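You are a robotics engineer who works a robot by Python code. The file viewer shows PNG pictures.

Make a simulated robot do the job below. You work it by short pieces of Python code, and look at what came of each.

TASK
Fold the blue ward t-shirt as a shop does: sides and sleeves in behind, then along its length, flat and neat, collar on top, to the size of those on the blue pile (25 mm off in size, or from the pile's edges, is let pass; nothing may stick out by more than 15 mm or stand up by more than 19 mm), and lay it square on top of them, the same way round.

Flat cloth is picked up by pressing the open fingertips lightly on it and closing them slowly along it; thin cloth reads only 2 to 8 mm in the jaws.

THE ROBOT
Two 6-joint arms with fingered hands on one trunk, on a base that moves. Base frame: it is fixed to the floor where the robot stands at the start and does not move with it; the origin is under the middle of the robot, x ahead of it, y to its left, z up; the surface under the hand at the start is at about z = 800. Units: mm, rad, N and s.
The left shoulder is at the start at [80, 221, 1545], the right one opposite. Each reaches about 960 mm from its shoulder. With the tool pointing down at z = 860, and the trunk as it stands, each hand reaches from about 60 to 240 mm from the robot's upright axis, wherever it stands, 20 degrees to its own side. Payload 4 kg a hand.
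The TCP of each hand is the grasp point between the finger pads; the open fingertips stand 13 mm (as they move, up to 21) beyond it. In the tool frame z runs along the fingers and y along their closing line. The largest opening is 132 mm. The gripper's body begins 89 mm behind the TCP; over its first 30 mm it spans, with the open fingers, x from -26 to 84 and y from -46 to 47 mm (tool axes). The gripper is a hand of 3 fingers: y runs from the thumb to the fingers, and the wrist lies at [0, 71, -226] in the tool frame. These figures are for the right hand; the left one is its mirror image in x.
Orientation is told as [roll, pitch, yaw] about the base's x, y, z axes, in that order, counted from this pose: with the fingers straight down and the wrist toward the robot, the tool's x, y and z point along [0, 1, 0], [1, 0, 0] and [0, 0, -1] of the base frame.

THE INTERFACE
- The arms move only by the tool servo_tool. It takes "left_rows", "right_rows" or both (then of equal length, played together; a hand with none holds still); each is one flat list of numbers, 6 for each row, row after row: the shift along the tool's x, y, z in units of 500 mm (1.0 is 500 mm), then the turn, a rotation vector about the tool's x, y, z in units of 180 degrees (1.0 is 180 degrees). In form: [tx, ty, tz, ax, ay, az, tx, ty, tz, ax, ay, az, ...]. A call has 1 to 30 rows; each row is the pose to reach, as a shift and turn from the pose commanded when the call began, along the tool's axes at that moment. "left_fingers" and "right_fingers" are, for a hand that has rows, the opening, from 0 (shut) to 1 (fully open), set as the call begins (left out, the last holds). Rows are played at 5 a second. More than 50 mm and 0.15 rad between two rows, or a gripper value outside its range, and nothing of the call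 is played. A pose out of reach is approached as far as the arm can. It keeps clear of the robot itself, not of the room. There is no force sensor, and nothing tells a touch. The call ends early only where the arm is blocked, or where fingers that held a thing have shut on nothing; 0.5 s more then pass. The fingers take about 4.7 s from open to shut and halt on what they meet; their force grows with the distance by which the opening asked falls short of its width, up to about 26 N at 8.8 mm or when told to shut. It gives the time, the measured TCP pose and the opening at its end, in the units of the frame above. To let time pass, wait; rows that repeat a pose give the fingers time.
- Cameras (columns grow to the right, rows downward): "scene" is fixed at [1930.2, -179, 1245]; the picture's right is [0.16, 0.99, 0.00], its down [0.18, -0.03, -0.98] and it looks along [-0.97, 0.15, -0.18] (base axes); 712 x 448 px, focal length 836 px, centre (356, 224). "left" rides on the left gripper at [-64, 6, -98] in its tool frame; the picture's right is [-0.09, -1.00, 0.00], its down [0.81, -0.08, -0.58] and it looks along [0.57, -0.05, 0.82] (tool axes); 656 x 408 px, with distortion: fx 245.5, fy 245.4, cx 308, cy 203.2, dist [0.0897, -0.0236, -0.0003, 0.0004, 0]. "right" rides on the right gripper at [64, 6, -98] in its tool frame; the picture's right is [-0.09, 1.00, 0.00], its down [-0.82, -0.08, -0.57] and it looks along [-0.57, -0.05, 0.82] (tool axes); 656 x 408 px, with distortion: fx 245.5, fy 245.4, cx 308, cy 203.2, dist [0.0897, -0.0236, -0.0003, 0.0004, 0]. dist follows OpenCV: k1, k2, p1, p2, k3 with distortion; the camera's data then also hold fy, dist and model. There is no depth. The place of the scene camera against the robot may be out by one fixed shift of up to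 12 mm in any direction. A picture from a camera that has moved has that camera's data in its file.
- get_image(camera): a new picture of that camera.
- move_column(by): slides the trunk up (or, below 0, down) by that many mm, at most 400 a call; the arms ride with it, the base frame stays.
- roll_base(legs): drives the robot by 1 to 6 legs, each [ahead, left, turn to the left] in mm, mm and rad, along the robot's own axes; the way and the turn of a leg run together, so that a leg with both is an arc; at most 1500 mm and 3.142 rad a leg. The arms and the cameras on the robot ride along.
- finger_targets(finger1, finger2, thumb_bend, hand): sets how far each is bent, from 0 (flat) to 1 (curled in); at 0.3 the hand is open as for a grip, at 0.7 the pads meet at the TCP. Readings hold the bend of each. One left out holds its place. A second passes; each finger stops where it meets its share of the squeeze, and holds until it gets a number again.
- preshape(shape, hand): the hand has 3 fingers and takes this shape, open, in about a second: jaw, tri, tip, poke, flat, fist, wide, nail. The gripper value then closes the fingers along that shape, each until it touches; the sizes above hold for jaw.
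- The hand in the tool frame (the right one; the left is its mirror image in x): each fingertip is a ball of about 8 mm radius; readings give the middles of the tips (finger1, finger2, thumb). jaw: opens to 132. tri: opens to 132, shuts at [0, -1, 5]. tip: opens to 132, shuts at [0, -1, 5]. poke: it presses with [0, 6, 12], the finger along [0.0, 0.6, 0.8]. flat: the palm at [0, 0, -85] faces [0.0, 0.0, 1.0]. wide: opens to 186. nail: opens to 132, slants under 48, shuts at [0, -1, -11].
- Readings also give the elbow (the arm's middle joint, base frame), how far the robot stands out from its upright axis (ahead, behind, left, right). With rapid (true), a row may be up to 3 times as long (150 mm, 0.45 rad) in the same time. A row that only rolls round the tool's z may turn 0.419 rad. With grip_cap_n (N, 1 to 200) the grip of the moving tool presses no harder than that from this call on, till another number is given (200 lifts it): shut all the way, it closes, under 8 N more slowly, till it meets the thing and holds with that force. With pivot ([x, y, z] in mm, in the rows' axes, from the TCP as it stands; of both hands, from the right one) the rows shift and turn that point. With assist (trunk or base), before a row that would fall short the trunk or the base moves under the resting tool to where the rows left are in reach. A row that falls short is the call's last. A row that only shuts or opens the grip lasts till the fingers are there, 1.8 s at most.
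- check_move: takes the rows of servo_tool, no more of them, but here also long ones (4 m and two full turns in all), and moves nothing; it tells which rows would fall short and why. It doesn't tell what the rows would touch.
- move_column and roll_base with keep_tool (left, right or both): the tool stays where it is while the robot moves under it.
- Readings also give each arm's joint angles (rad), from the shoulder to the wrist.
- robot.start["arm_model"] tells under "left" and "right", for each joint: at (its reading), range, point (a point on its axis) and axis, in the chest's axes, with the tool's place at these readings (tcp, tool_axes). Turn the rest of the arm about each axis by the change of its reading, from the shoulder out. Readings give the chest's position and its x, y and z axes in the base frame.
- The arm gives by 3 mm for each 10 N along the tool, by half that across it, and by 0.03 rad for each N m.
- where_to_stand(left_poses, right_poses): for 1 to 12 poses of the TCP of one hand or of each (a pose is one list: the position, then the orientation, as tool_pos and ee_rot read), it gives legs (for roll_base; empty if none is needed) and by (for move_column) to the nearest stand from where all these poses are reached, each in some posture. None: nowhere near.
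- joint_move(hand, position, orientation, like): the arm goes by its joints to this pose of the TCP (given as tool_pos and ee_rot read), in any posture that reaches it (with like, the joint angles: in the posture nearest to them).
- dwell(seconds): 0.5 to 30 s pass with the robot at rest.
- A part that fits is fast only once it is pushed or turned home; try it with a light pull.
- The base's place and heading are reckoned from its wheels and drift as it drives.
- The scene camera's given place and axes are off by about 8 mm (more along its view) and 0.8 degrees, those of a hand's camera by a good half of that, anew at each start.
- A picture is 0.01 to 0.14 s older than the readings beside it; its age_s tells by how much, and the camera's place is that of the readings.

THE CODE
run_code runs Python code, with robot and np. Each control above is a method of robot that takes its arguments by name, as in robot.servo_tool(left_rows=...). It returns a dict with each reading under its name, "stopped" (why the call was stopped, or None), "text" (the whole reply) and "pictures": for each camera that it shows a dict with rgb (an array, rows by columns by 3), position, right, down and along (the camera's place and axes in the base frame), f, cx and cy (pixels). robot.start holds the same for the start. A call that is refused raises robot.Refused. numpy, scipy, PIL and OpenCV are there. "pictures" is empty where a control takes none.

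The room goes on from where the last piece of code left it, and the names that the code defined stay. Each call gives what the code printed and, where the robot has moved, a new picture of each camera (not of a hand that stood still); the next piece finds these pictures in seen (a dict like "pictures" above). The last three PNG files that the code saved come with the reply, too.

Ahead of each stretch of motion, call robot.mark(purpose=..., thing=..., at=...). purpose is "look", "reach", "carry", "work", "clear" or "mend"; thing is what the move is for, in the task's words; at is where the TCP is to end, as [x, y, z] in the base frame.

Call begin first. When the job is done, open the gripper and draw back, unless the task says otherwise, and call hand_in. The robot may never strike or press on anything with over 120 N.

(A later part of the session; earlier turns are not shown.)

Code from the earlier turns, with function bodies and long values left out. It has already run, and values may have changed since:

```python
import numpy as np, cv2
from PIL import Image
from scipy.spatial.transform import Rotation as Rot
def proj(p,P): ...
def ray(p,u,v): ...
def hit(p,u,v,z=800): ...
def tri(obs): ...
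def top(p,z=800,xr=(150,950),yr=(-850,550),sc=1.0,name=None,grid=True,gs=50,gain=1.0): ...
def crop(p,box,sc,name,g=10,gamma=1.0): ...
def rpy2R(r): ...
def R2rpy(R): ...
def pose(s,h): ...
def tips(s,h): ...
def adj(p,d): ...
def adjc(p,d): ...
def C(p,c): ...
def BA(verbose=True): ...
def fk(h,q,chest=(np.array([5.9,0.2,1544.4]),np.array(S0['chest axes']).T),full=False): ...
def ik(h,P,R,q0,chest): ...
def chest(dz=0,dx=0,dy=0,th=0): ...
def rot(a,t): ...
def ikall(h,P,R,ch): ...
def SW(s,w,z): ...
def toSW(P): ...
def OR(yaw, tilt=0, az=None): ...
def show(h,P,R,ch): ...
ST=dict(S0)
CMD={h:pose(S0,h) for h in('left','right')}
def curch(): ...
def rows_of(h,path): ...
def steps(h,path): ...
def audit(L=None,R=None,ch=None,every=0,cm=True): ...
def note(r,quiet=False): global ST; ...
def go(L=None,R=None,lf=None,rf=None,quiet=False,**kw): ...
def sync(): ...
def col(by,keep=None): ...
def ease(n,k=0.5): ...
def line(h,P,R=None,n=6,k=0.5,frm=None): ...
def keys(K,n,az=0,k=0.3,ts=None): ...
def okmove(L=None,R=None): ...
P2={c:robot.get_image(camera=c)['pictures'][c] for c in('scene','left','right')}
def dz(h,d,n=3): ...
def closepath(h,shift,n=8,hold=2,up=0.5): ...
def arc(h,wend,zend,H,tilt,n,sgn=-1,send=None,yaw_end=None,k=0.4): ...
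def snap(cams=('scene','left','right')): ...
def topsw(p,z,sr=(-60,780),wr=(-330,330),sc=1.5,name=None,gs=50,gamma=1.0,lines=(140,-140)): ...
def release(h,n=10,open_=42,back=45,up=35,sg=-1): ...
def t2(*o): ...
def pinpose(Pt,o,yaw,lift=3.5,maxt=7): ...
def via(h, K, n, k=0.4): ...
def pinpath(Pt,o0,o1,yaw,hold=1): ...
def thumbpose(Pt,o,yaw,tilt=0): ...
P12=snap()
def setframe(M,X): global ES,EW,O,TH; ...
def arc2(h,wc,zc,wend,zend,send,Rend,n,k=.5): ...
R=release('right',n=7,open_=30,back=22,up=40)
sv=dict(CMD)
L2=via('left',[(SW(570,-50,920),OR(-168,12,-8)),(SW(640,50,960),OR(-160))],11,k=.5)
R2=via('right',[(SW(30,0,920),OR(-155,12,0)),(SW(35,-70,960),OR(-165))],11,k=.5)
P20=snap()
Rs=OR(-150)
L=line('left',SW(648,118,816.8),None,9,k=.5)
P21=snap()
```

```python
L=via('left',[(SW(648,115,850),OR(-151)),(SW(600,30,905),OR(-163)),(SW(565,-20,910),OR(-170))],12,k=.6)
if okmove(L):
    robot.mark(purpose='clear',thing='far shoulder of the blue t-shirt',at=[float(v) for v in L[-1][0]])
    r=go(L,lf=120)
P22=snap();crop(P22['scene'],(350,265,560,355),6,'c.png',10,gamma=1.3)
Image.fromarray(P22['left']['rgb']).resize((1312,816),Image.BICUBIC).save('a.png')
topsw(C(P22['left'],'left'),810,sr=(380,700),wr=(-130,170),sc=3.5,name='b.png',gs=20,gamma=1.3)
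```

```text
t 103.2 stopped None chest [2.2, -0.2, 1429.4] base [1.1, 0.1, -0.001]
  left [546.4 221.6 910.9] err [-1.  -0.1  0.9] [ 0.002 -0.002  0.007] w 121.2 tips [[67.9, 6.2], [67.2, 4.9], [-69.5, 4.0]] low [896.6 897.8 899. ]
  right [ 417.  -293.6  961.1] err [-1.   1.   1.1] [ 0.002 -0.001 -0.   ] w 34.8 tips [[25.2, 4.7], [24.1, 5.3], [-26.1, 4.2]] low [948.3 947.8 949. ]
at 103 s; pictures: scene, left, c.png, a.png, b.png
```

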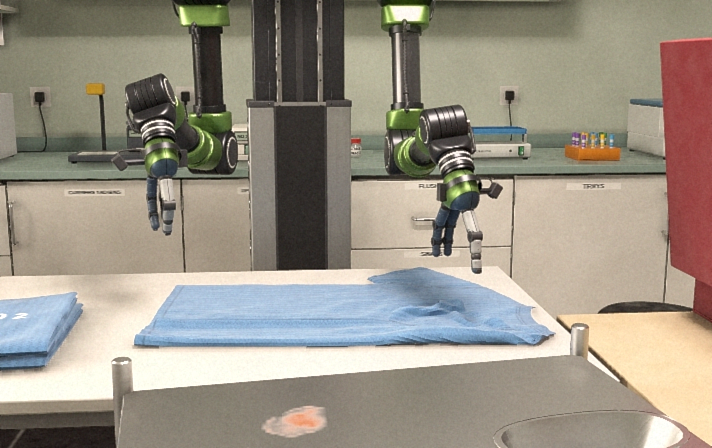

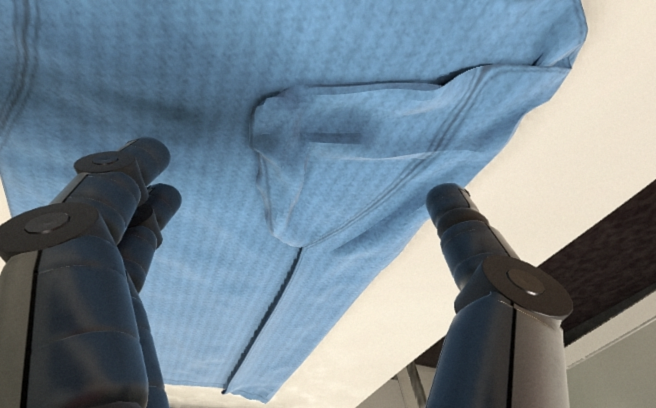

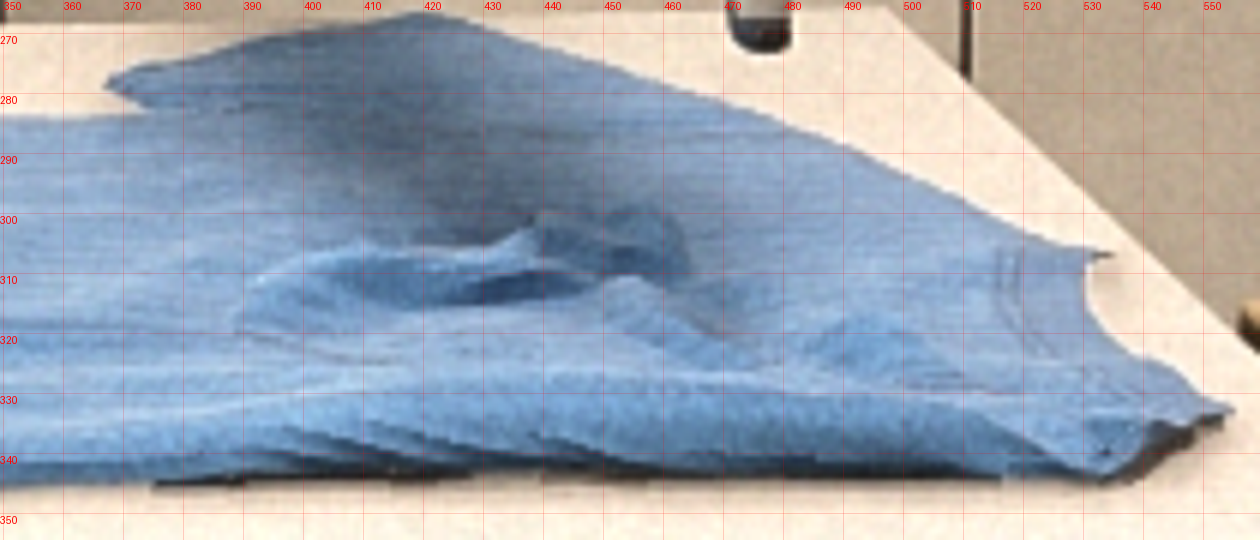

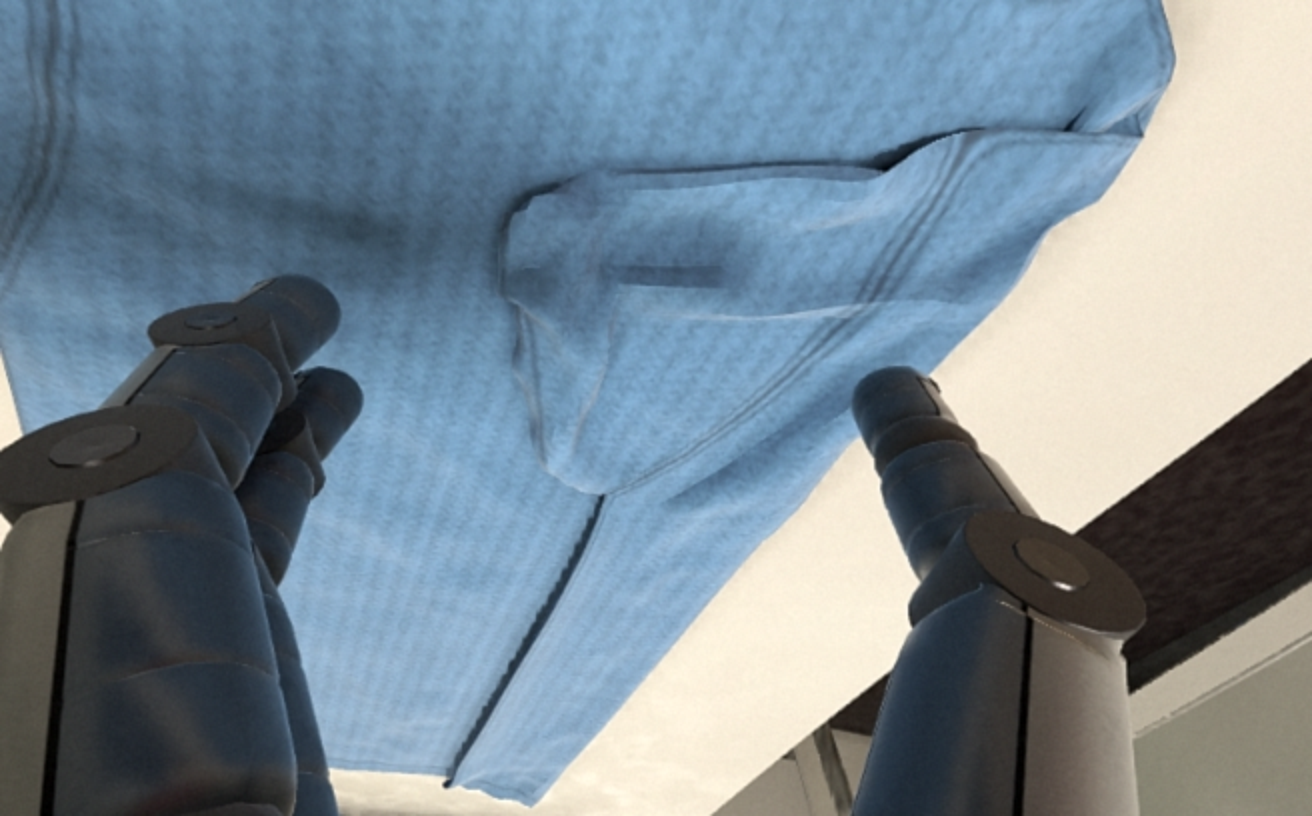

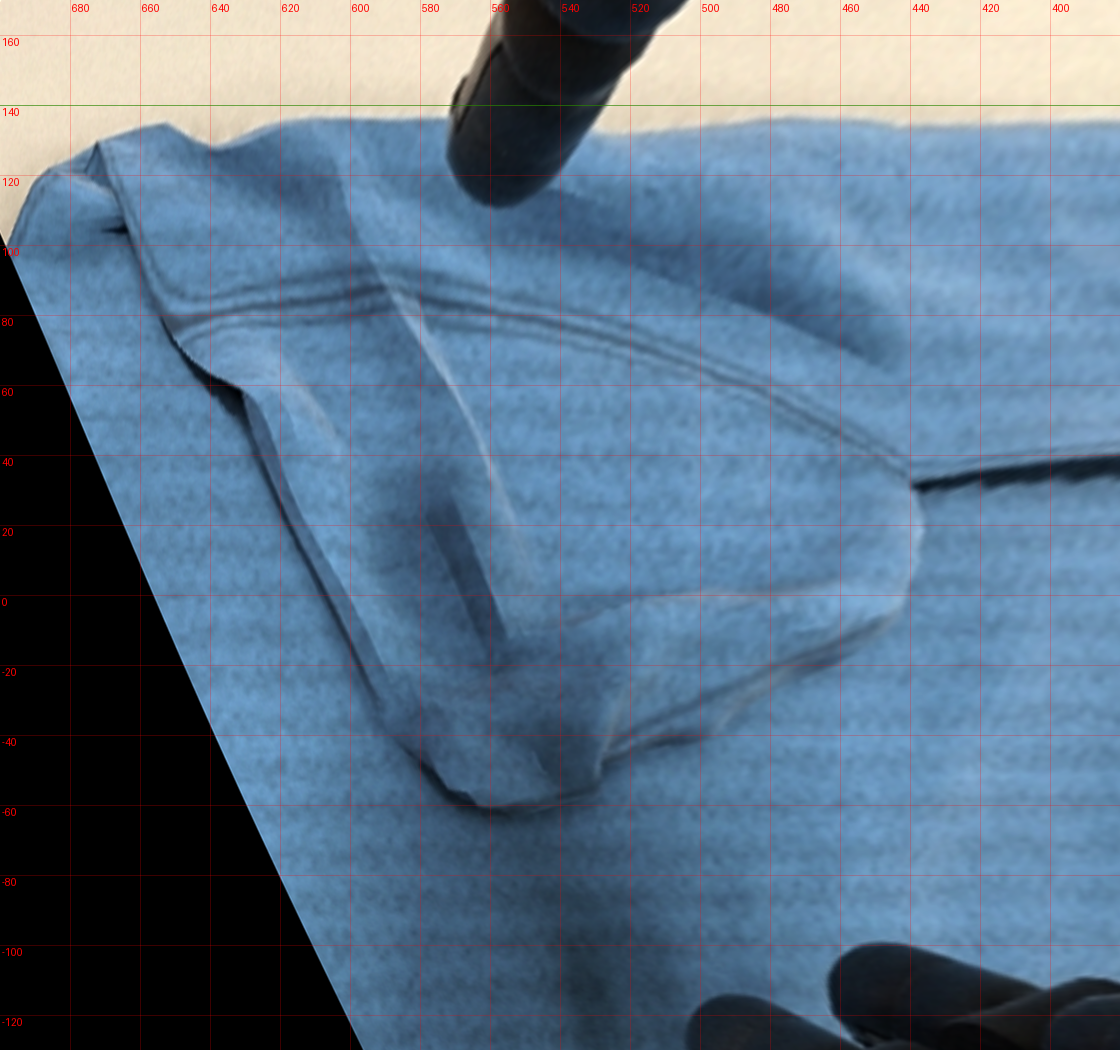

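```python
topsw(C(P22['right'],'right'),803.5,sr=(-40,760),wr=(-420,200),sc=1.5,name='a.png')
for dx,dy,dzz in[(0,0,0),(0,0,-115),(-100,0,-115),(-100,0,-60),(-150,0,-115),(-100,60,-115),(0,60,-60)]:
    print('base',dx,dy,dzz);ch=chest(dzz,dx,dy)
    for yaw in(-165,-180): show('left',SW(533,-355,818),OR(yaw),ch)
    show('left',SW(533,72,830),OR(-155,15,171),ch)
    show('right',SW(36,-230,818),OR(-145),ch)
    show('right',SW(36,-48,825),OR(-175,15,171),ch)
```

```text
base 0 0 0
left [211. 241. 818.] q [ 0.03 -0.74  1.81 -0.38 -0.42 -2.61] m 0.39 el [-144.  215. 1242.] wr [ 139.  222. 1046.]
left [211. 241. 818.] q [ 0.34 -0.74  1.81  0.5  -0.46  2.43] m 0.41 el [-131.  147. 1242.] wr [ 137.  240. 1046.]
left [634. 176. 830.] out
right [ 260. -269.  818.] q [ 0.65 -0.54  1.74  0.76 -1.1   1.56] m 0.61 el [ -46. -124. 1203.] wr [ 198. -309. 1046.]
right [ 440. -297.  825.] q [ 0.26 -0.03  1.39  0.24 -0.98  2.72] m 0.28 el [ 109. -228. 1169.] wr [ 425. -312. 1063.]
base 0 0 -115
left [211. 241. 818.] q [ 0.03 -0.89  2.22 -0.25 -0.67 -2.77] m 0.24 el [-185.  214. 1162.] wr [ 139.  222. 1046.]
left [211. 241. 818.] q [ 0.34 -0.88  2.22  0.33 -0.7   2.62] m 0.27 el [-170.  133. 1161.] wr [ 137.  240. 1046.]
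left [634. 176. 830.] q [-0.15  0.49  1.04 -0.39 -1.21 -2.52] m 0.48 el [ 289.  189. 1118.] wr [ 625.  137. 1066.]
right [ 260. -269.  818.] q [ 0.65 -0.64  2.14  0.68 -1.32  1.77] m 0.42 el [ -72. -105. 1105.] wr [ 198. -309. 1046.]
right [ 440. -297.  825.] q [ 0.26 -0.07  1.78  0.2  -1.31  2.8 ] m 0.20 el [  93. -224. 1053.] wr [ 425. -312. 1063.]
base -100 0 -115
left [211. 241. 818.] q [ 0.01 -0.61  2.13 -0.21 -0.86 -2.8 ] m 0.20 el [-201.  219. 1099.] wr [ 139.  222. 1046.]
left [211. 241. 818.] q [ 0.13 -0.61  2.13  0.11 -0.83  2.97] m 0.03 el [-201.  198. 1100.] wr [ 137.  241. 1046.]
left [634. 176. 830.] out
right [ 260. -269.  818.] q [ 0.39 -0.4   2.01  0.6  -1.25  2.06] m 0.56 el [-120. -179. 1069.] wr [ 198. -309. 1046.]
right [ 440. -297.  825.] q [ 0.2   0.19  1.47  0.18 -1.25  2.85] m 0.15 el [  88. -243. 1069.] wr [ 425. -312. 1063.]
base -100 0 -60
left [211. 241. 818.] q [ 0.01 -0.57  1.95 -0.25 -0.71 -2.76] m 0.24 el [-190.  219. 1148.] wr [ 139.  222. 1046.]
left [211. 241. 818.] q [ 0.13 -0.57  1.95  0.13 -0.69  2.95] m 0.05 el [-189.  199. 1149.] wr [ 137.  240. 1046.]
left [634. 176. 830.] out
right [ 260. -269.  818.] q [ 0.39 -0.37  1.83  0.64 -1.13  1.96] m 0.73 el [-113. -182. 1122.] wr [ 198. -309. 1046.]
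right [ 440. -297.  825.] q [ 0.2   0.21  1.28  0.2  -1.09  2.82] m 0.18 el [  94. -244. 1126.] wr [ 425. -312. 1063.]
base -150 0 -115
left [211. 241. 818.] q [ 0.01 -0.47  2.05 -0.21 -0.92 -2.82] m 0.18 el [-204.  220. 1078.] wr [ 139.  222. 1046.]
left [211. 241. 818.] q [ 0.1  -0.47  2.06  0.08 -0.89  3.02] m -0.02 el [-205.  208. 1078.] wr [ 137.  241. 1046.]
left [634. 176. 830.] out
right [ 260. -269.  818.] q [ 0.32 -0.27  1.91  0.58 -1.24  2.13] m 0.65 el [-128. -201. 1058.] wr [ 198. -309. 1046.]
right [ 440. -297.  825.] q [ 0.18  0.34  1.27  0.18 -1.2   2.86] m 0.14 el [  88. -250. 1089.] wr [ 425. -312. 1063.]
base -100 60 -115
left [211. 241. 818.] q [-0.35 -0.58  2.11 -0.46 -0.99 -2.38] m 0.45 el [-181.  341. 1094.] wr [ 139.  223. 1046.]
left [211. 241. 818.] q [-0.25 -0.6   2.13 -0.21 -0.86 -2.81] m 0.19 el [-193.  326. 1098.] wr [ 137.  241. 1046.]
left [634. 176. 830.] out
right [ 260. -269.  818.] q [ 0.6  -0.32  1.95  0.66 -1.39  1.89] m 0.61 el [ -86. -115. 1061.] wr [ 198. -309. 1046.]
right [ 440. -297.  825.] q [ 0.33  0.24  1.41  0.23 -1.27  2.72] m 0.28 el [ 100. -201. 1075.] wr [ 425. -312. 1063.]
base 0 60 -60
left [211. 241. 818.] q [-0.78 -0.76  2.02 -0.72 -1.   -1.78] m 0.39 el [ -84.  444. 1187.] wr [ 139.  224. 1046.]
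left [211. 241. 818.] q [-0.62 -0.8   2.03 -0.59 -0.73 -2.17] m 0.35 el [-116.  421. 1195.] wr [ 137.  242. 1046.]
left [634. 176. 830.] q [-0.26  0.61  0.67 -0.47 -1.03 -2.3 ] m 0.63 el [ 319.  218. 1200.] wr [ 625.  137. 1066.]
right [ 260. -269.  818.] q [ 0.9  -0.49  1.91  0.7  -1.42  1.52] m 0.59 el [  -8.  -48. 1136.] wr [ 199. -309. 1046.]
right [ 440. -297.  825.] q [ 0.41 -0.01  1.55  0.27 -1.19  2.61] m 0.40 el [ 113. -175. 1110.] wr [ 425. -312. 1063.]
at 103 s; pictures: a.png
```

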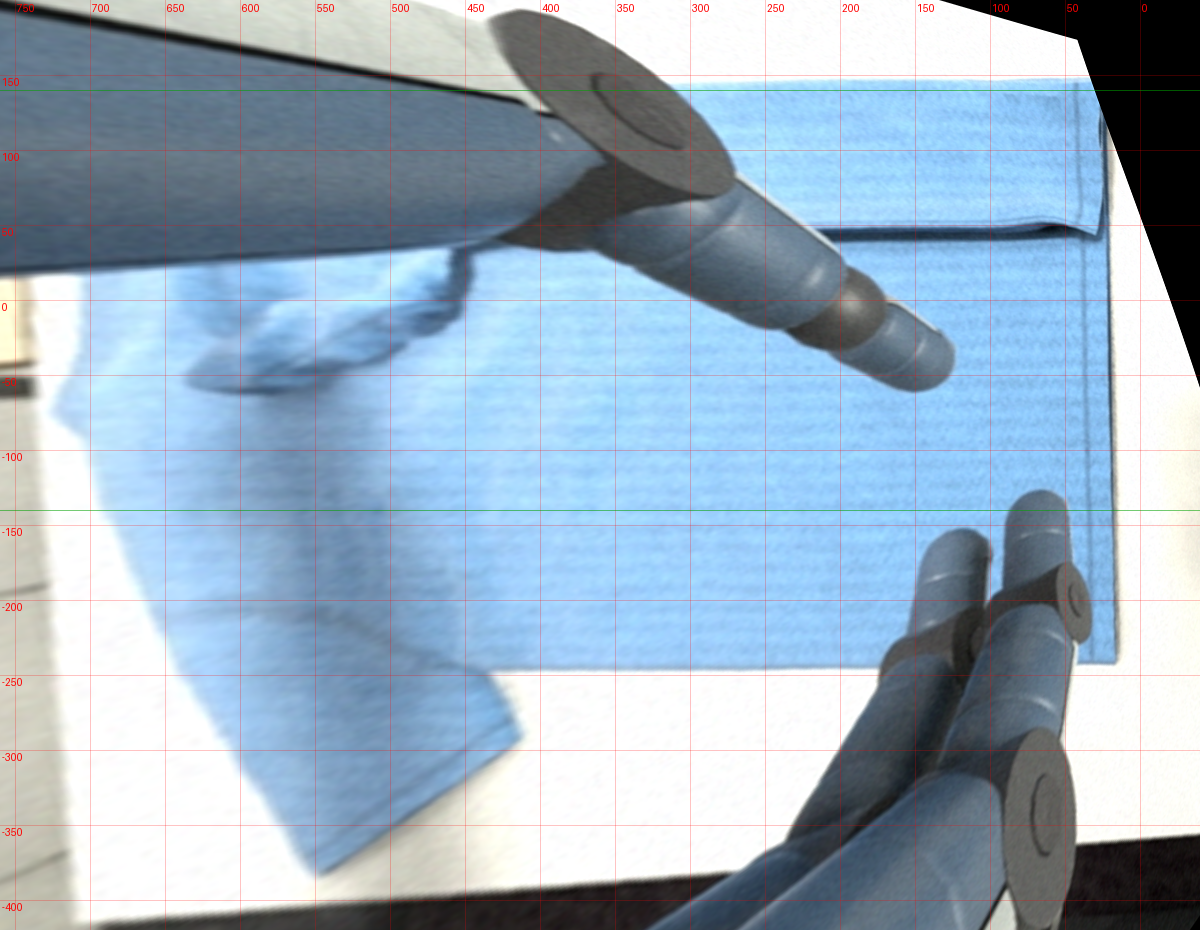

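```python
def probe(h,P,R,n=8):
    t=robot.check_move(**{h+'_rows':rows_of(h,line(h,P,R,n,k=0))})['text'];return t.split('\n')[0][:330]
for yaw in(-140,-160,-178): print('R',yaw,probe('right',SW(38,-225,818),OR(yaw)))
for yaw in(-150,-160,-168): print('L',yaw,probe('left',SW(541,-356,818),OR(yaw)))
rp=[[*map(float,SW(38,-225,818)),*map(float,R2rpy(OR(-150)))],[*map(float,SW(38,-45,825)),*map(float,R2rpy(OR(-175)))]]
lp=[[*map(float,SW(541,-356,818)),*map(float,R2rpy(OR(-165)))],[*map(float,SW(541,75,830)),*map(float,R2rpy(OR(-160)))]]
print(robot.where_to_stand(left_poses=lp,right_poses=rp)['text'])
```

```text
R -140 right hand would fall short: row 4, 5, 6, 7, 8 (row 4: the arm would meet the robot's body; short by 13.0 mm and 0.035 rad; no clear posture reaches the last pose from here; it does with the base 100.0 mm ahead and 0.0 to the left; it does with the tool turned by [0.332, -0.401, 0.0] rad about the base axes; with assist the robo
R -160 right hand would fall short: row 4, 5, 6, 7, 8 (row 4: the arm would meet the robot's body; short by 24.0 mm and 0.017 rad; no clear posture reaches the last pose from here; it does with the base 100.0 mm ahead and 0.0 to the left; it does with the tool turned by [-0.244, -0.087, 0.0] rad about the base axes; with assist the rob
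R -178 right hand would fall short: row 3, 4, 5, 6, 7, 8 (row 3: the arm would meet the robot's body; short by 5.0 mm and 0.0 rad; no clear posture reaches the last pose from here; it does with the base 100.0 mm ahead and 0.0 to the left; it does with the tool turned by [-0.175, -0.192, 0.0] rad about the base axes; with assist the rob
L -150 every row is in reach
L -160 every row is in reach
L -168 every row is in reach
legs: [[0.0, 0.0, -0.262]]
by: 0.0
at 103 s; pictures: scene
```

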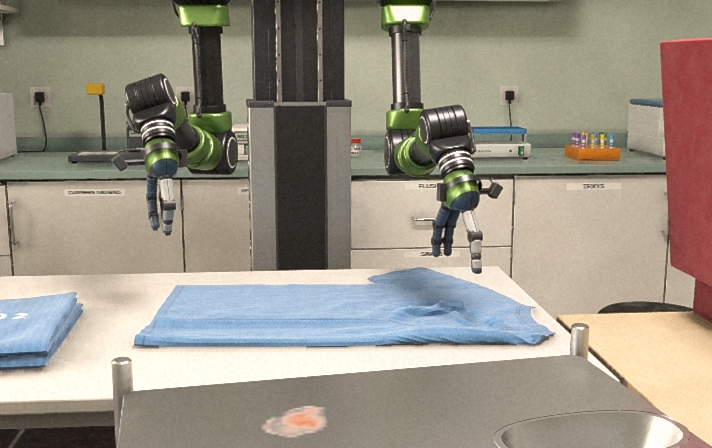

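```python
def tostand(P,R,dx,dy,th,ddz=0):
    Rz=Rot.from_euler('z',-th).as_matrix();return Rz@(np.array(P,float)-[dx,dy,ddz]),Rz@R
for dx,dy,th,ddz in[(-110,-30,0,-60),(-140,-20,0,-100),(-110,0,-8,-50),(-140,0,-8,-90),(-170,-10,-5,-130)]:
    print('stand',dx,dy,th,ddz);ch=chest(-115+ddz,dx,dy,np.radians(th))
    for h,P,R in[('right',SW(38,-225,818),OR(-150)),('left',SW(541,-356,818),OR(-162)),('left',SW(541,75,830),OR(-165))]:
        show(h,P,R,ch);print('    ',probe(h,*tostand(P,R,dx,dy,np.radians(th),ddz),n=4)[:130])
```

```text
stand -110 -30 0 -60
right [ 265. -268.  818.] q [ 0.23 -0.39  2.18  0.47 -1.28  2.37] m 0.39 el [-133. -227. 1008.] wr [ 200. -303. 1046.]
     every row is in reach
left [212. 249. 818.] q [ 0.21 -0.57  2.29 -0.08 -1.02 -3.02] m -0.02 el [-196.  155. 1034.] wr [ 140.  227. 1046.]
     every row is in reach
left [638. 184. 830.] q [-0.04  0.63  0.95 -0.24 -0.93 -2.76] m 0.24 el [ 223.  180. 1091.] wr [ 565.  165. 1058.]
     every row is in reach
stand -140 -20 0 -100
right [ 265. -268.  818.] q [ 0.24 -0.28  2.21  0.46 -1.41  2.43] m 0.35 el [-124. -225.  959.] wr [ 200. -303. 1046.]
     every row is in reach
left [212. 249. 818.] q [ 0.13 -0.47  2.35 -0.13 -1.19 -2.95] m 0.05 el [-194.  183.  978.] wr [ 140.  227. 1046.]
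     every row is in reach
left [638. 184. 830.] q [-0.06  0.74  0.87 -0.25 -0.96 -2.75] m 0.25 el [ 222.  185. 1081.] wr [ 565.  165. 1058.]
     every row is in reach
stand -110 0 -8 -50
right [ 265. -268.  818.] q [ 0.14 -0.29  2.08  0.5  -1.3   2.33] m 0.49 el [-129. -210. 1010.] wr [ 200. -303. 1046.]
     every row is in reach
left [212. 249. 818.] q [ 0.27 -0.67  2.3  -0.14 -0.95 -2.92] m 0.08 el [-200.  181. 1062.] wr [ 140.  227. 1046.]
     left hand would fall short: row 4 (row 4: the arm would meet the robot's body; short by 26.0 mm and 0.017 rad; the last pose is in
left [638. 184. 830.] q [ 0.06  0.53  1.1  -0.26 -0.98 -2.73] m 0.27 el [ 223.  192. 1076.] wr [ 565.  166. 1058.]
     every row is in reach
stand -140 0 -8 -90
right [ 265. -268.  818.] q [ 0.11 -0.19  2.11  0.47 -1.4   2.41] m 0.45 el [-124. -221.  964.] wr [ 200. -303. 1046.]
     every row is in reach
left [212. 249. 818.] q [ 0.25 -0.57  2.37 -0.14 -1.12 -2.92] m 0.08 el [-199.  189. 1004.] wr [ 140.  227. 1046.]
     left hand would fall short: row 4 (row 4: the arm would meet the robot's body; short by 10.0 mm and 0.017 rad; the last pose is in
left [638. 184. 830.] q [ 0.07  0.63  1.04 -0.25 -1.02 -2.75] m 0.25 el [ 222.  190. 1060.] wr [ 565.  166. 1058.]
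     every row is in reach
stand -170 -10 -5 -130
right [ 265. -268.  818.] q [ 0.13 -0.12  2.16  0.45 -1.5   2.5 ] m 0.40 el [-114. -235.  923.] wr [ 200. -303. 1046.]
     every row is in reach
left [212. 249. 818.] q [ 0.2  -0.41  2.4  -0.14 -1.31 -2.95] m 0.05 el [-185.  191.  941.] wr [ 140.  227. 1046.]
     every row is in reach
left [638. 184. 830.] q [ 0.03  0.79  0.88 -0.24 -1.01 -2.76] m 0.24 el [ 222.  186. 1063.] wr [ 565.  166. 1058.]
     every row is in reach
at 103 s; pictures: scene
```

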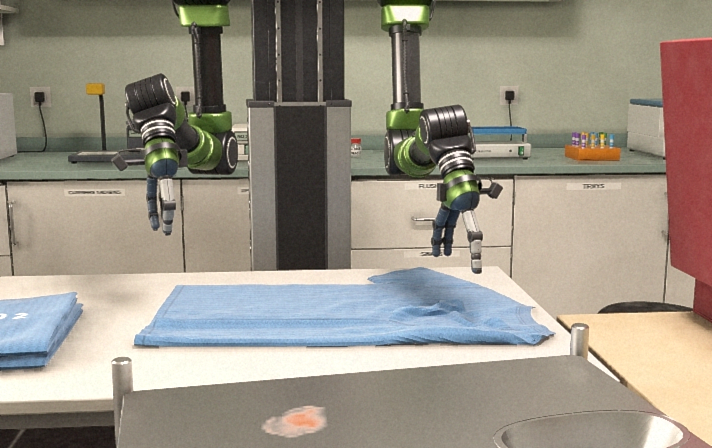

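```python
crop(P12['right'],(420,0,656,408),3,'a.png',0,gamma=0.55)
crop(P20['right'],(340,40,656,408),3,'b.png',0,gamma=0.55)
crop(P2['right'],(480,40,656,408),3,'c.png',0,gamma=0.55)
```

```text
at 103 s; pictures: a.png, b.png, c.png
```

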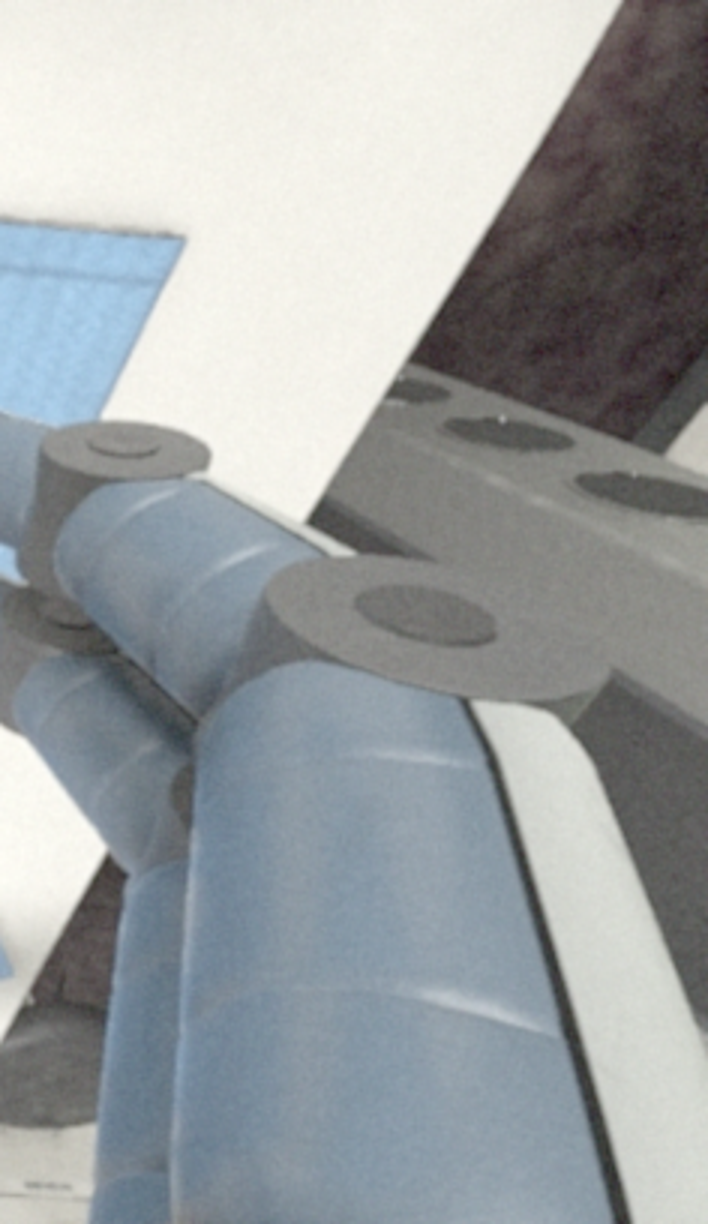

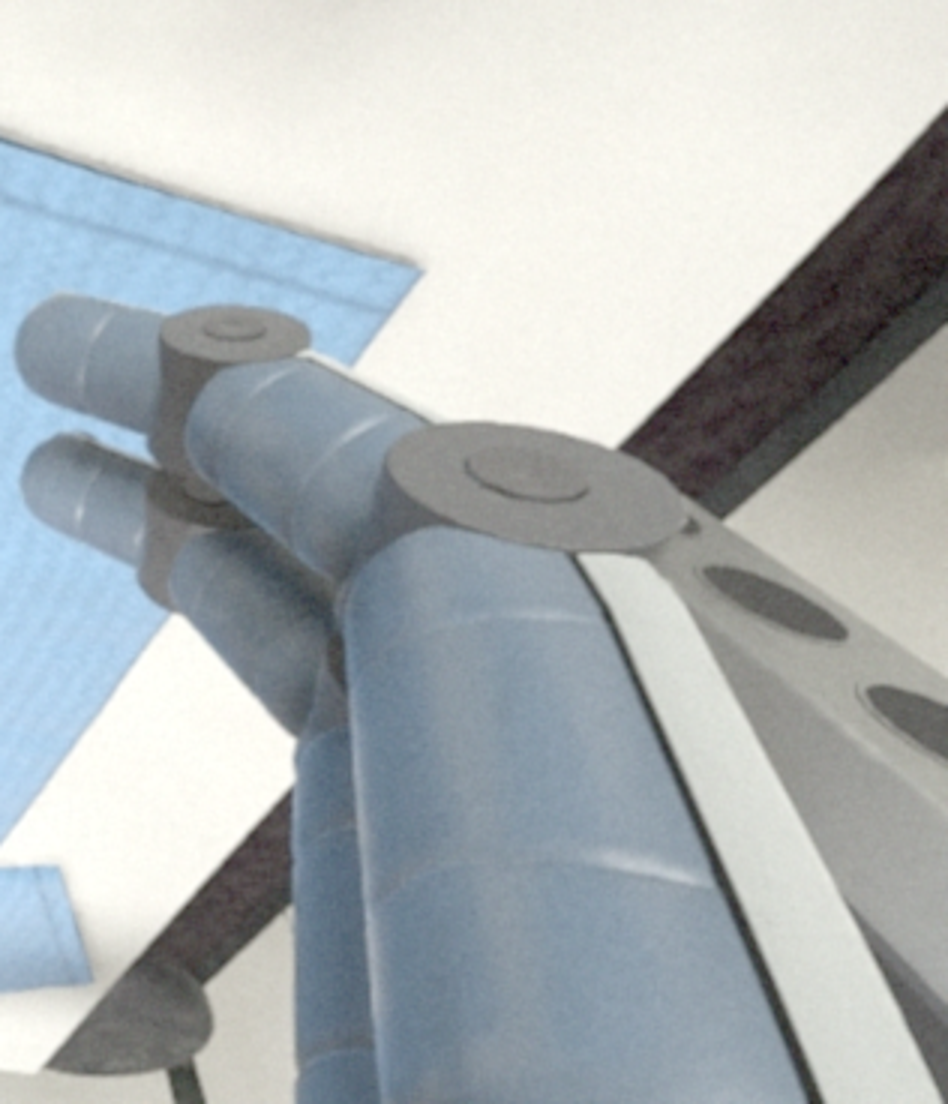

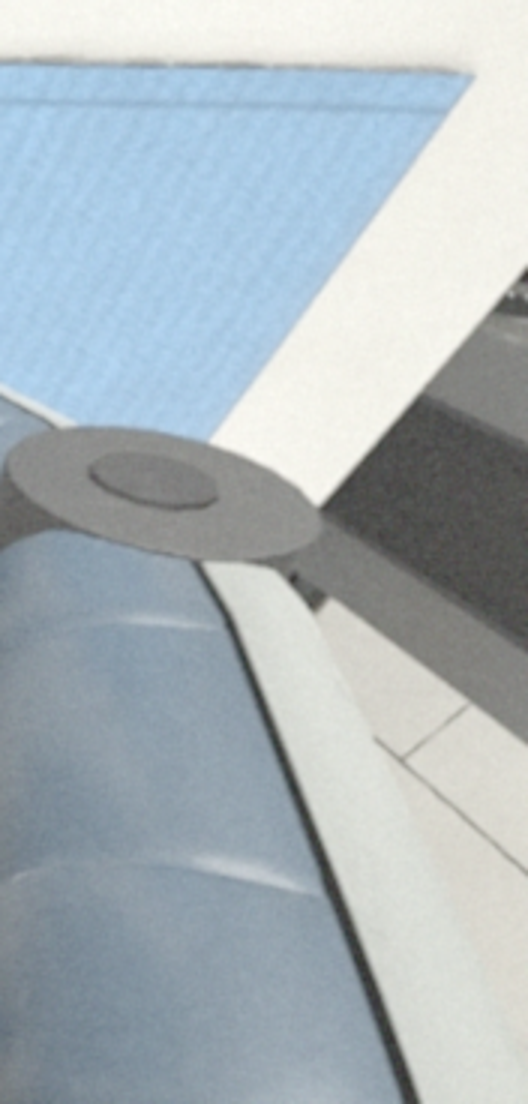

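```python
for uv in[(600,178),(640,140),(575,200)]: print(hit(C(P20['right'],'right'),*uv,0))
def roll(legs,keep=None):
    r=robot.roll_base(legs=legs,**({'keep_tool':keep} if keep else {}));note(r,True);sync();note(r);return r
robot.mark(purpose='reach',thing='near side of the blue t-shirt (hem corner and sleeve tip)',at=[float(v) for v in SW(541,-356,818)])
r=roll([[-130,-12,0]])
print(ST['stands out'])
L=line('left',SW(545,-350,955),OR(-160),10,k=.7);R=line('right',SW(38,-222,955),OR(-148),10,k=.7)
audit(L,R,cm=False)
if okmove(L,R): r=go(L,R,lf=60,rf=60)
print(ST['stands out'])
P23=snap()
```

```text
[-994.897   17.914    0.   ]
[-1004.679  -166.992     0.   ]
[-981.904  144.611    0.   ]
t 105.3 stopped None chest [-123.5, -12.7, 1429.4] base [-126.2, -13.4, -0.001]
  left [420.6 210.7 910.3] err [0. 0. 0.] [0. 0. 0.] w 121.2 tips [[67.9, 6.2], [67.2, 4.9], [-69.5, 4.0]] low [896.1 897.4 898.3]
  right [ 292.1 -305.3  960.8] err [0. 0. 0.] [0. 0. 0.] w 34.8 tips [[25.2, 4.7], [24.1, 5.3], [-26.1, 4.2]] low [948.1 947.5 948.6]
[630.0, 290.0, 310.0, 380.0]
left 10 step 28.2 0.023 min margin 0.06 at 0 max dq 0.08
right 10 step 5.9 0.039 min margin 0.26 at 9 max dq 0.03
t 108.3 stopped None chest [-126.4, -12.6, 1429.4] base [-126.3, -13.4, -0.001]
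  left [216.7 252.1 955.7] err [-1.4  0.3  0.7] [-0.002 -0.004  0.002] w 60.1 tips [[38.7, 4.8], [38.5, 5.2], [-38.5, 3.6]] low [942.7 942.4 944.2]
  right [ 267.1 -269.4  955.4] err [-1.1 -0.7  0.4] [-0.004 -0.003 -0.002] w 59.7 tips [[38.2, 4.6], [38.2, 5.1], [-38.9, 3.8]] low [942.9 942.2 943.6]
[460.0, 290.0, 350.0, 350.0]
at 108 s; pictures: scene, right, left
```

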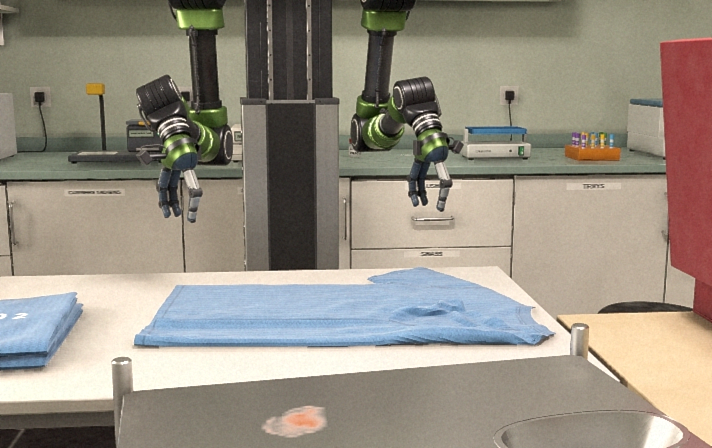

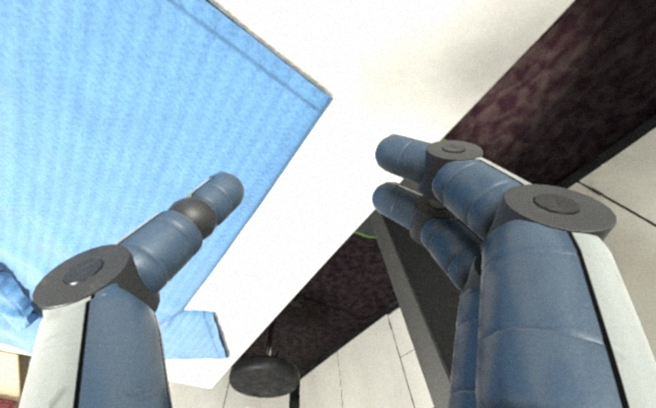

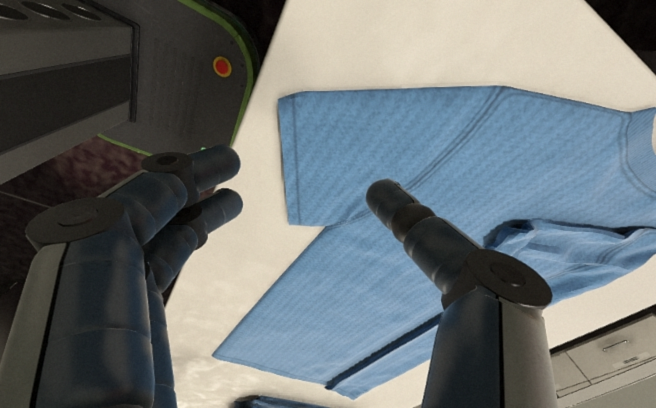

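```python
topsw(C(P23['left'],'left'),803.5,sr=(-20,760),wr=(-420,60),sc=1.6,name='a.png',gs=50)
lc=C(P23['left'],'left');rc=C(P23['right'],'right');sc=C(P23['scene'],'scene')
for n,p,uv in[('hemN r',rc,(333,98.5)),('hemN l',lc,(212,356)),('tipN',lc,(277.5,98)),('cuffN',lc,(288,225)),('pitN',lc,(325,226)),('shN',lc,(502,85.5)),('hemN sc',sc,(176.5,285.5))]:
    X=hit(p,*uv,803.5);print(n,X[:2],toSW(X))
print(proj(sc,tips(ST,'right')),proj(sc,tips(ST,'left')))
crop(P23['scene'],(140,180,470,230),4,'c.png',10)
top(lc,z=250,xr=(-500,300),yr=(-400,400),sc=1.1,name='b.png',gain=2.5)
```

```text
hemN r [ 247.99 -287.3 ] [  16.597 -239.138]
hemN l [ 254.773 -286.345] [  18.565 -232.577]
tipN [190.101 249.365] [ 538.378 -377.36 ]
cuffN [259.565 108.187] [ 409.301 -287.385]
pitN [304.913 127.526] [ 435.262 -245.475]
shN [370.277 342.488] [ 657.628 -213.303]
hemN sc [ 248.295 -284.935] [  18.981 -239.194]
[[166.196 214.164]
 [176.422 213.17 ]
 [190.819 218.241]] [[423.879 202.233]
 [414.877 203.24 ]
 [439.721 207.053]]
at 108 s; pictures: a.png, c.png, b.png
```

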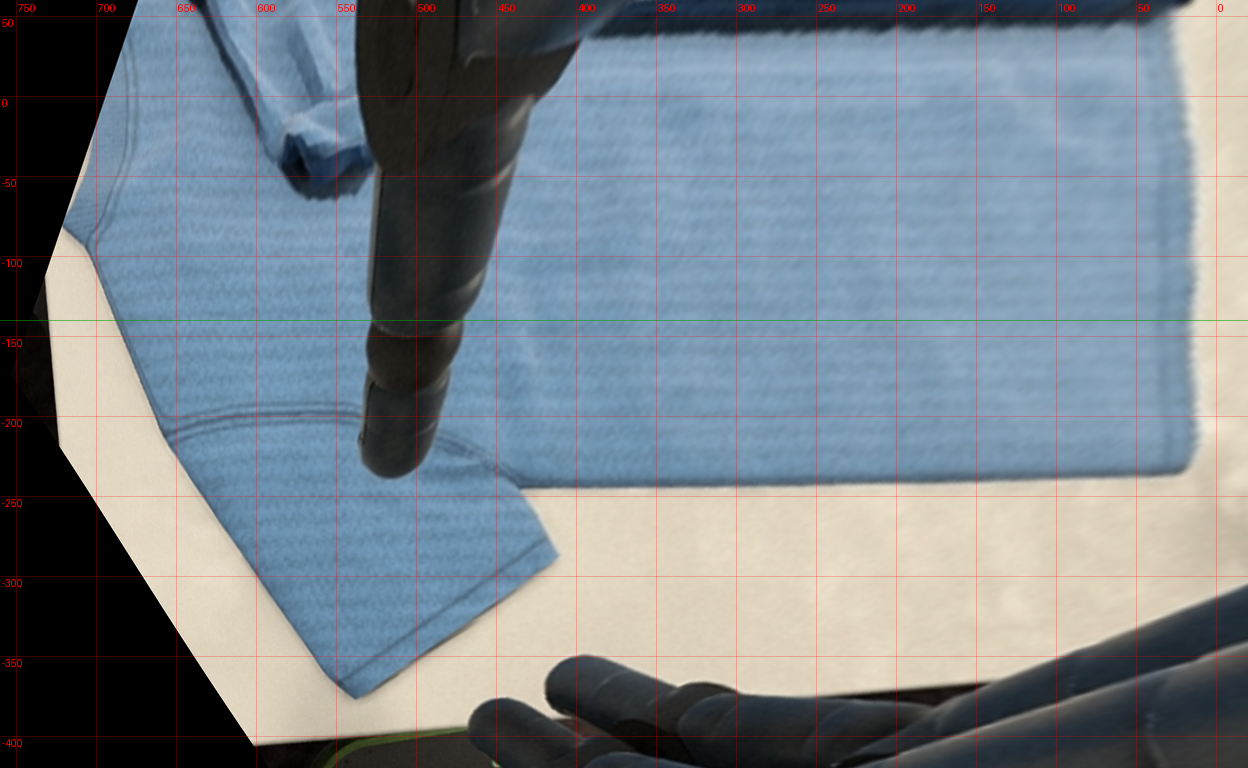

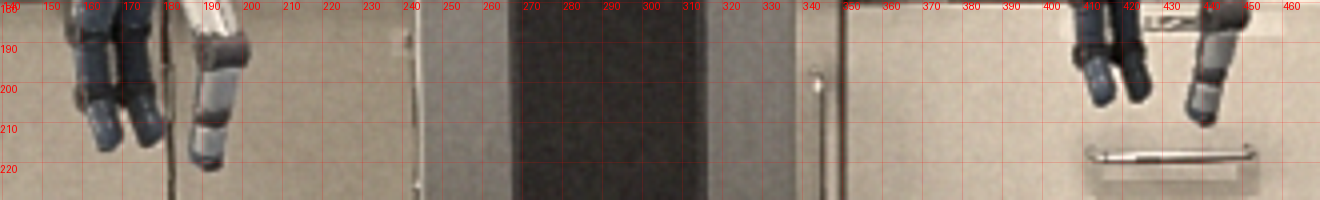

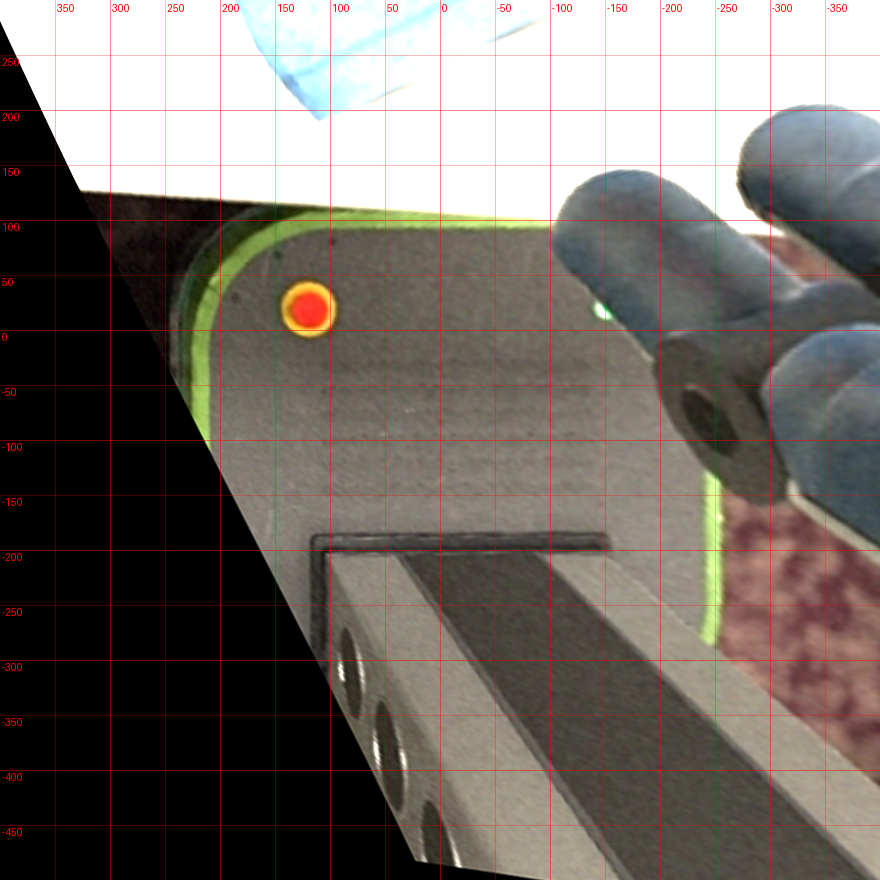

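```python
r=col(-85)
tip=np.array([538.4,-377.4]);dc=np.array([-0.82,0.57]);dt=np.array([0.59,0.81])
tl_=tip+22*dc+36*dt
pl=thumbpose(SW(*tl_,809.6),23,-160);pr=thumbpose(SW(37,-205,809.8),23,-171)
print(pl[0],pr[0])
L=via('left',[(pl[0]+[0,0,14],pl[1]),pl],9,k=.8);R=via('right',[(pr[0]+[0,0,14],pr[1]),pr],9,k=.8)
audit(L,R,cm=False)
if okmove(L,R): r=go(L,R,lf=23,rf=23)
P24=snap()
crop(P24['left'],(180,60,440,300),3,'a.png',0);crop(P24['right'],(180,60,440,300),3,'b.png',0)
```

```text
t 109.8 stopped None chest [-126.0, -12.6, 1344.2] base [-126.3, -13.4, -0.001]
  left [217.  252.  871.4] err [0. 0. 0.] [0. 0. 0.] w 60.1 tips [[38.7, 4.8], [38.5, 5.2], [-38.5, 3.6]] low [858.4 858.1 859.9]
  right [ 267.2 -269.3  871.2] err [0. 0. 0.] [0. 0. 0.] w 59.7 tips [[38.2, 4.6], [38.2, 5.1], [-38.9, 3.8]] low [858.7 858.  859.4]
[212.507 239.251 813.8  ] [ 264.569 -275.49   814.   ]
left 9 step 9.2 0.001 min margin 0.10 at 0 max dq 0.03
right 9 step 10.3 0.071 min margin 0.24 at 7 max dq 0.06
t 111.9 stopped None chest [-127.4, -12.6, 1344.8] base [-126.3, -13.4, -0.001]
  left [212.5 239.5 815.3] err [-0.   0.2  1.5] [0.    0.    0.002] w 23.5 tips [[19.7, 5.4], [18.7, 4.7], [-19.4, 3.8]] low [801.9 802.6 803.5]
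  right [ 265.  -275.5  815.3] err [ 0.4 -0.   1.3] [0.007 0.001 0.002] w 22.5 tips [[19.0, 5.5], [18.2, 4.5], [-19.0, 4.8]] low [801.7 802.9 802.5]
at 112 s; pictures: scene, right, left, a.png, b.png
```

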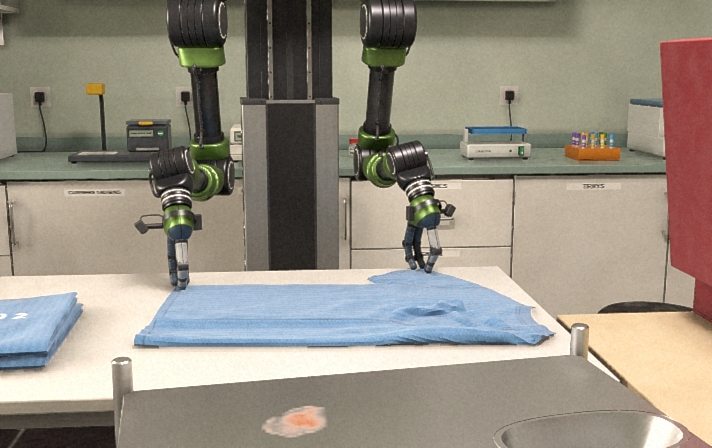

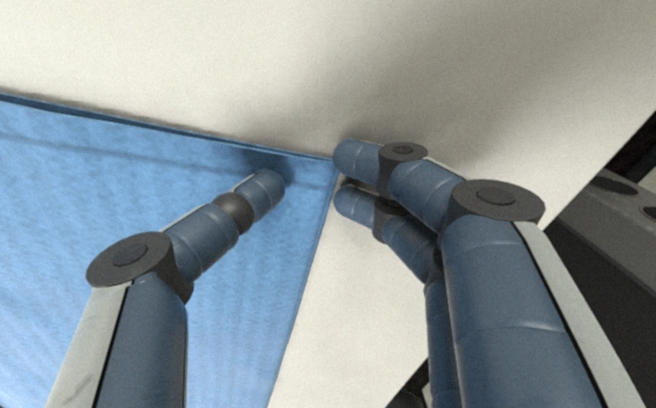

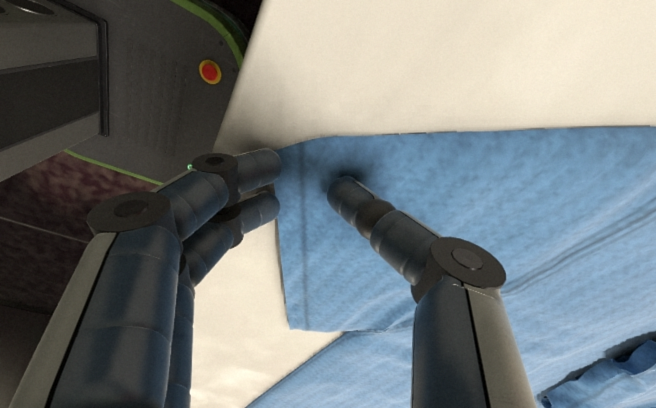

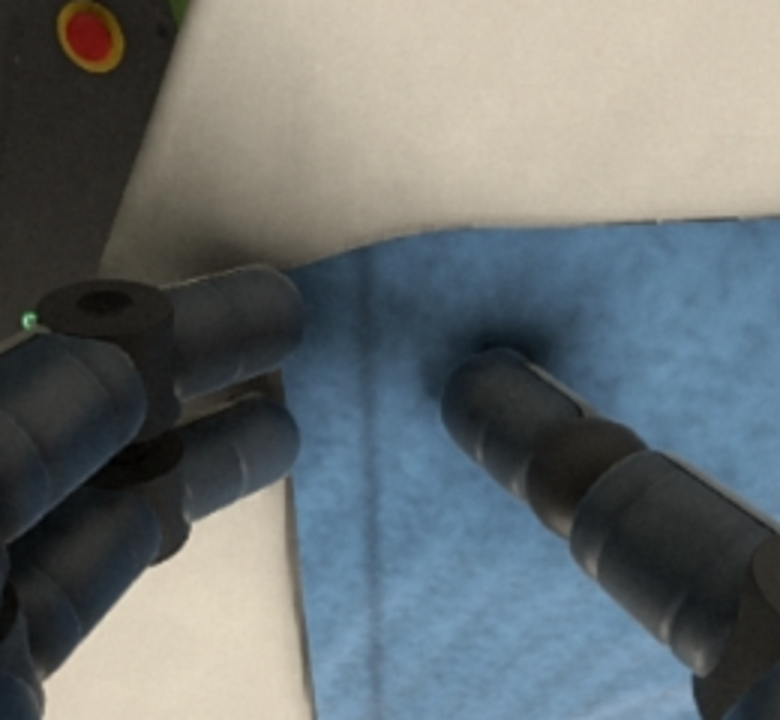

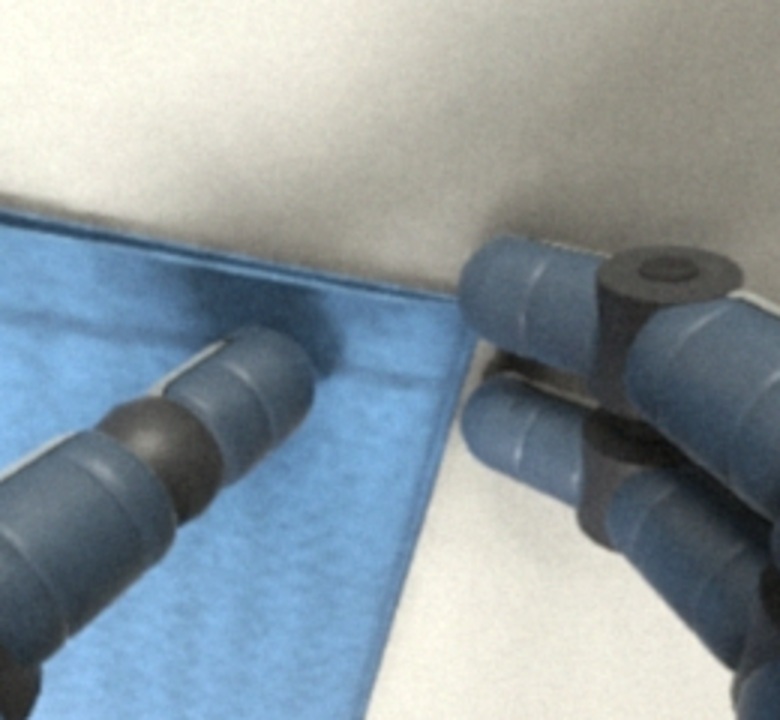

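```python
robot.mark(purpose='work',thing='near side of the blue t-shirt: pinch hem corner and cuff',at=[float(v) for v in CMD['left'][0]])
r=go(closepath('left',-11,n=4,hold=3,up=0.3),closepath('right',-11,n=4,hold=3,up=0.3),lf=0,rf=0)
P25=snap()
crop(P25['left'],(180,60,440,300),3,'a.png',0);crop(P25['right'],(180,60,440,300),3,'b.png',0)
```

```text
t 113.9 stopped None chest [-127.0, -12.4, 1344.5] base [-126.3, -13.4, -0.001]
  left [222.7 242.8 814.9] err [-0.1 -0.2  0.8] [-0.001  0.002  0.002] w 0.0 tips [[4.7, 5.4], [4.6, 6.8], [-6.7, 3.9]] low [801.5 800.1 803. ]
  right [ 276.  -273.5  815.4] err [0.6 0.3 1.1] [ 0.007 -0.001  0.002] w 0.0 tips [[6.2, 6.3], [5.8, 6.8], [-6.6, 3.7]] low [801.  800.7 803.7]
at 114 s; pictures: scene, right, left, a.png, b.png
```

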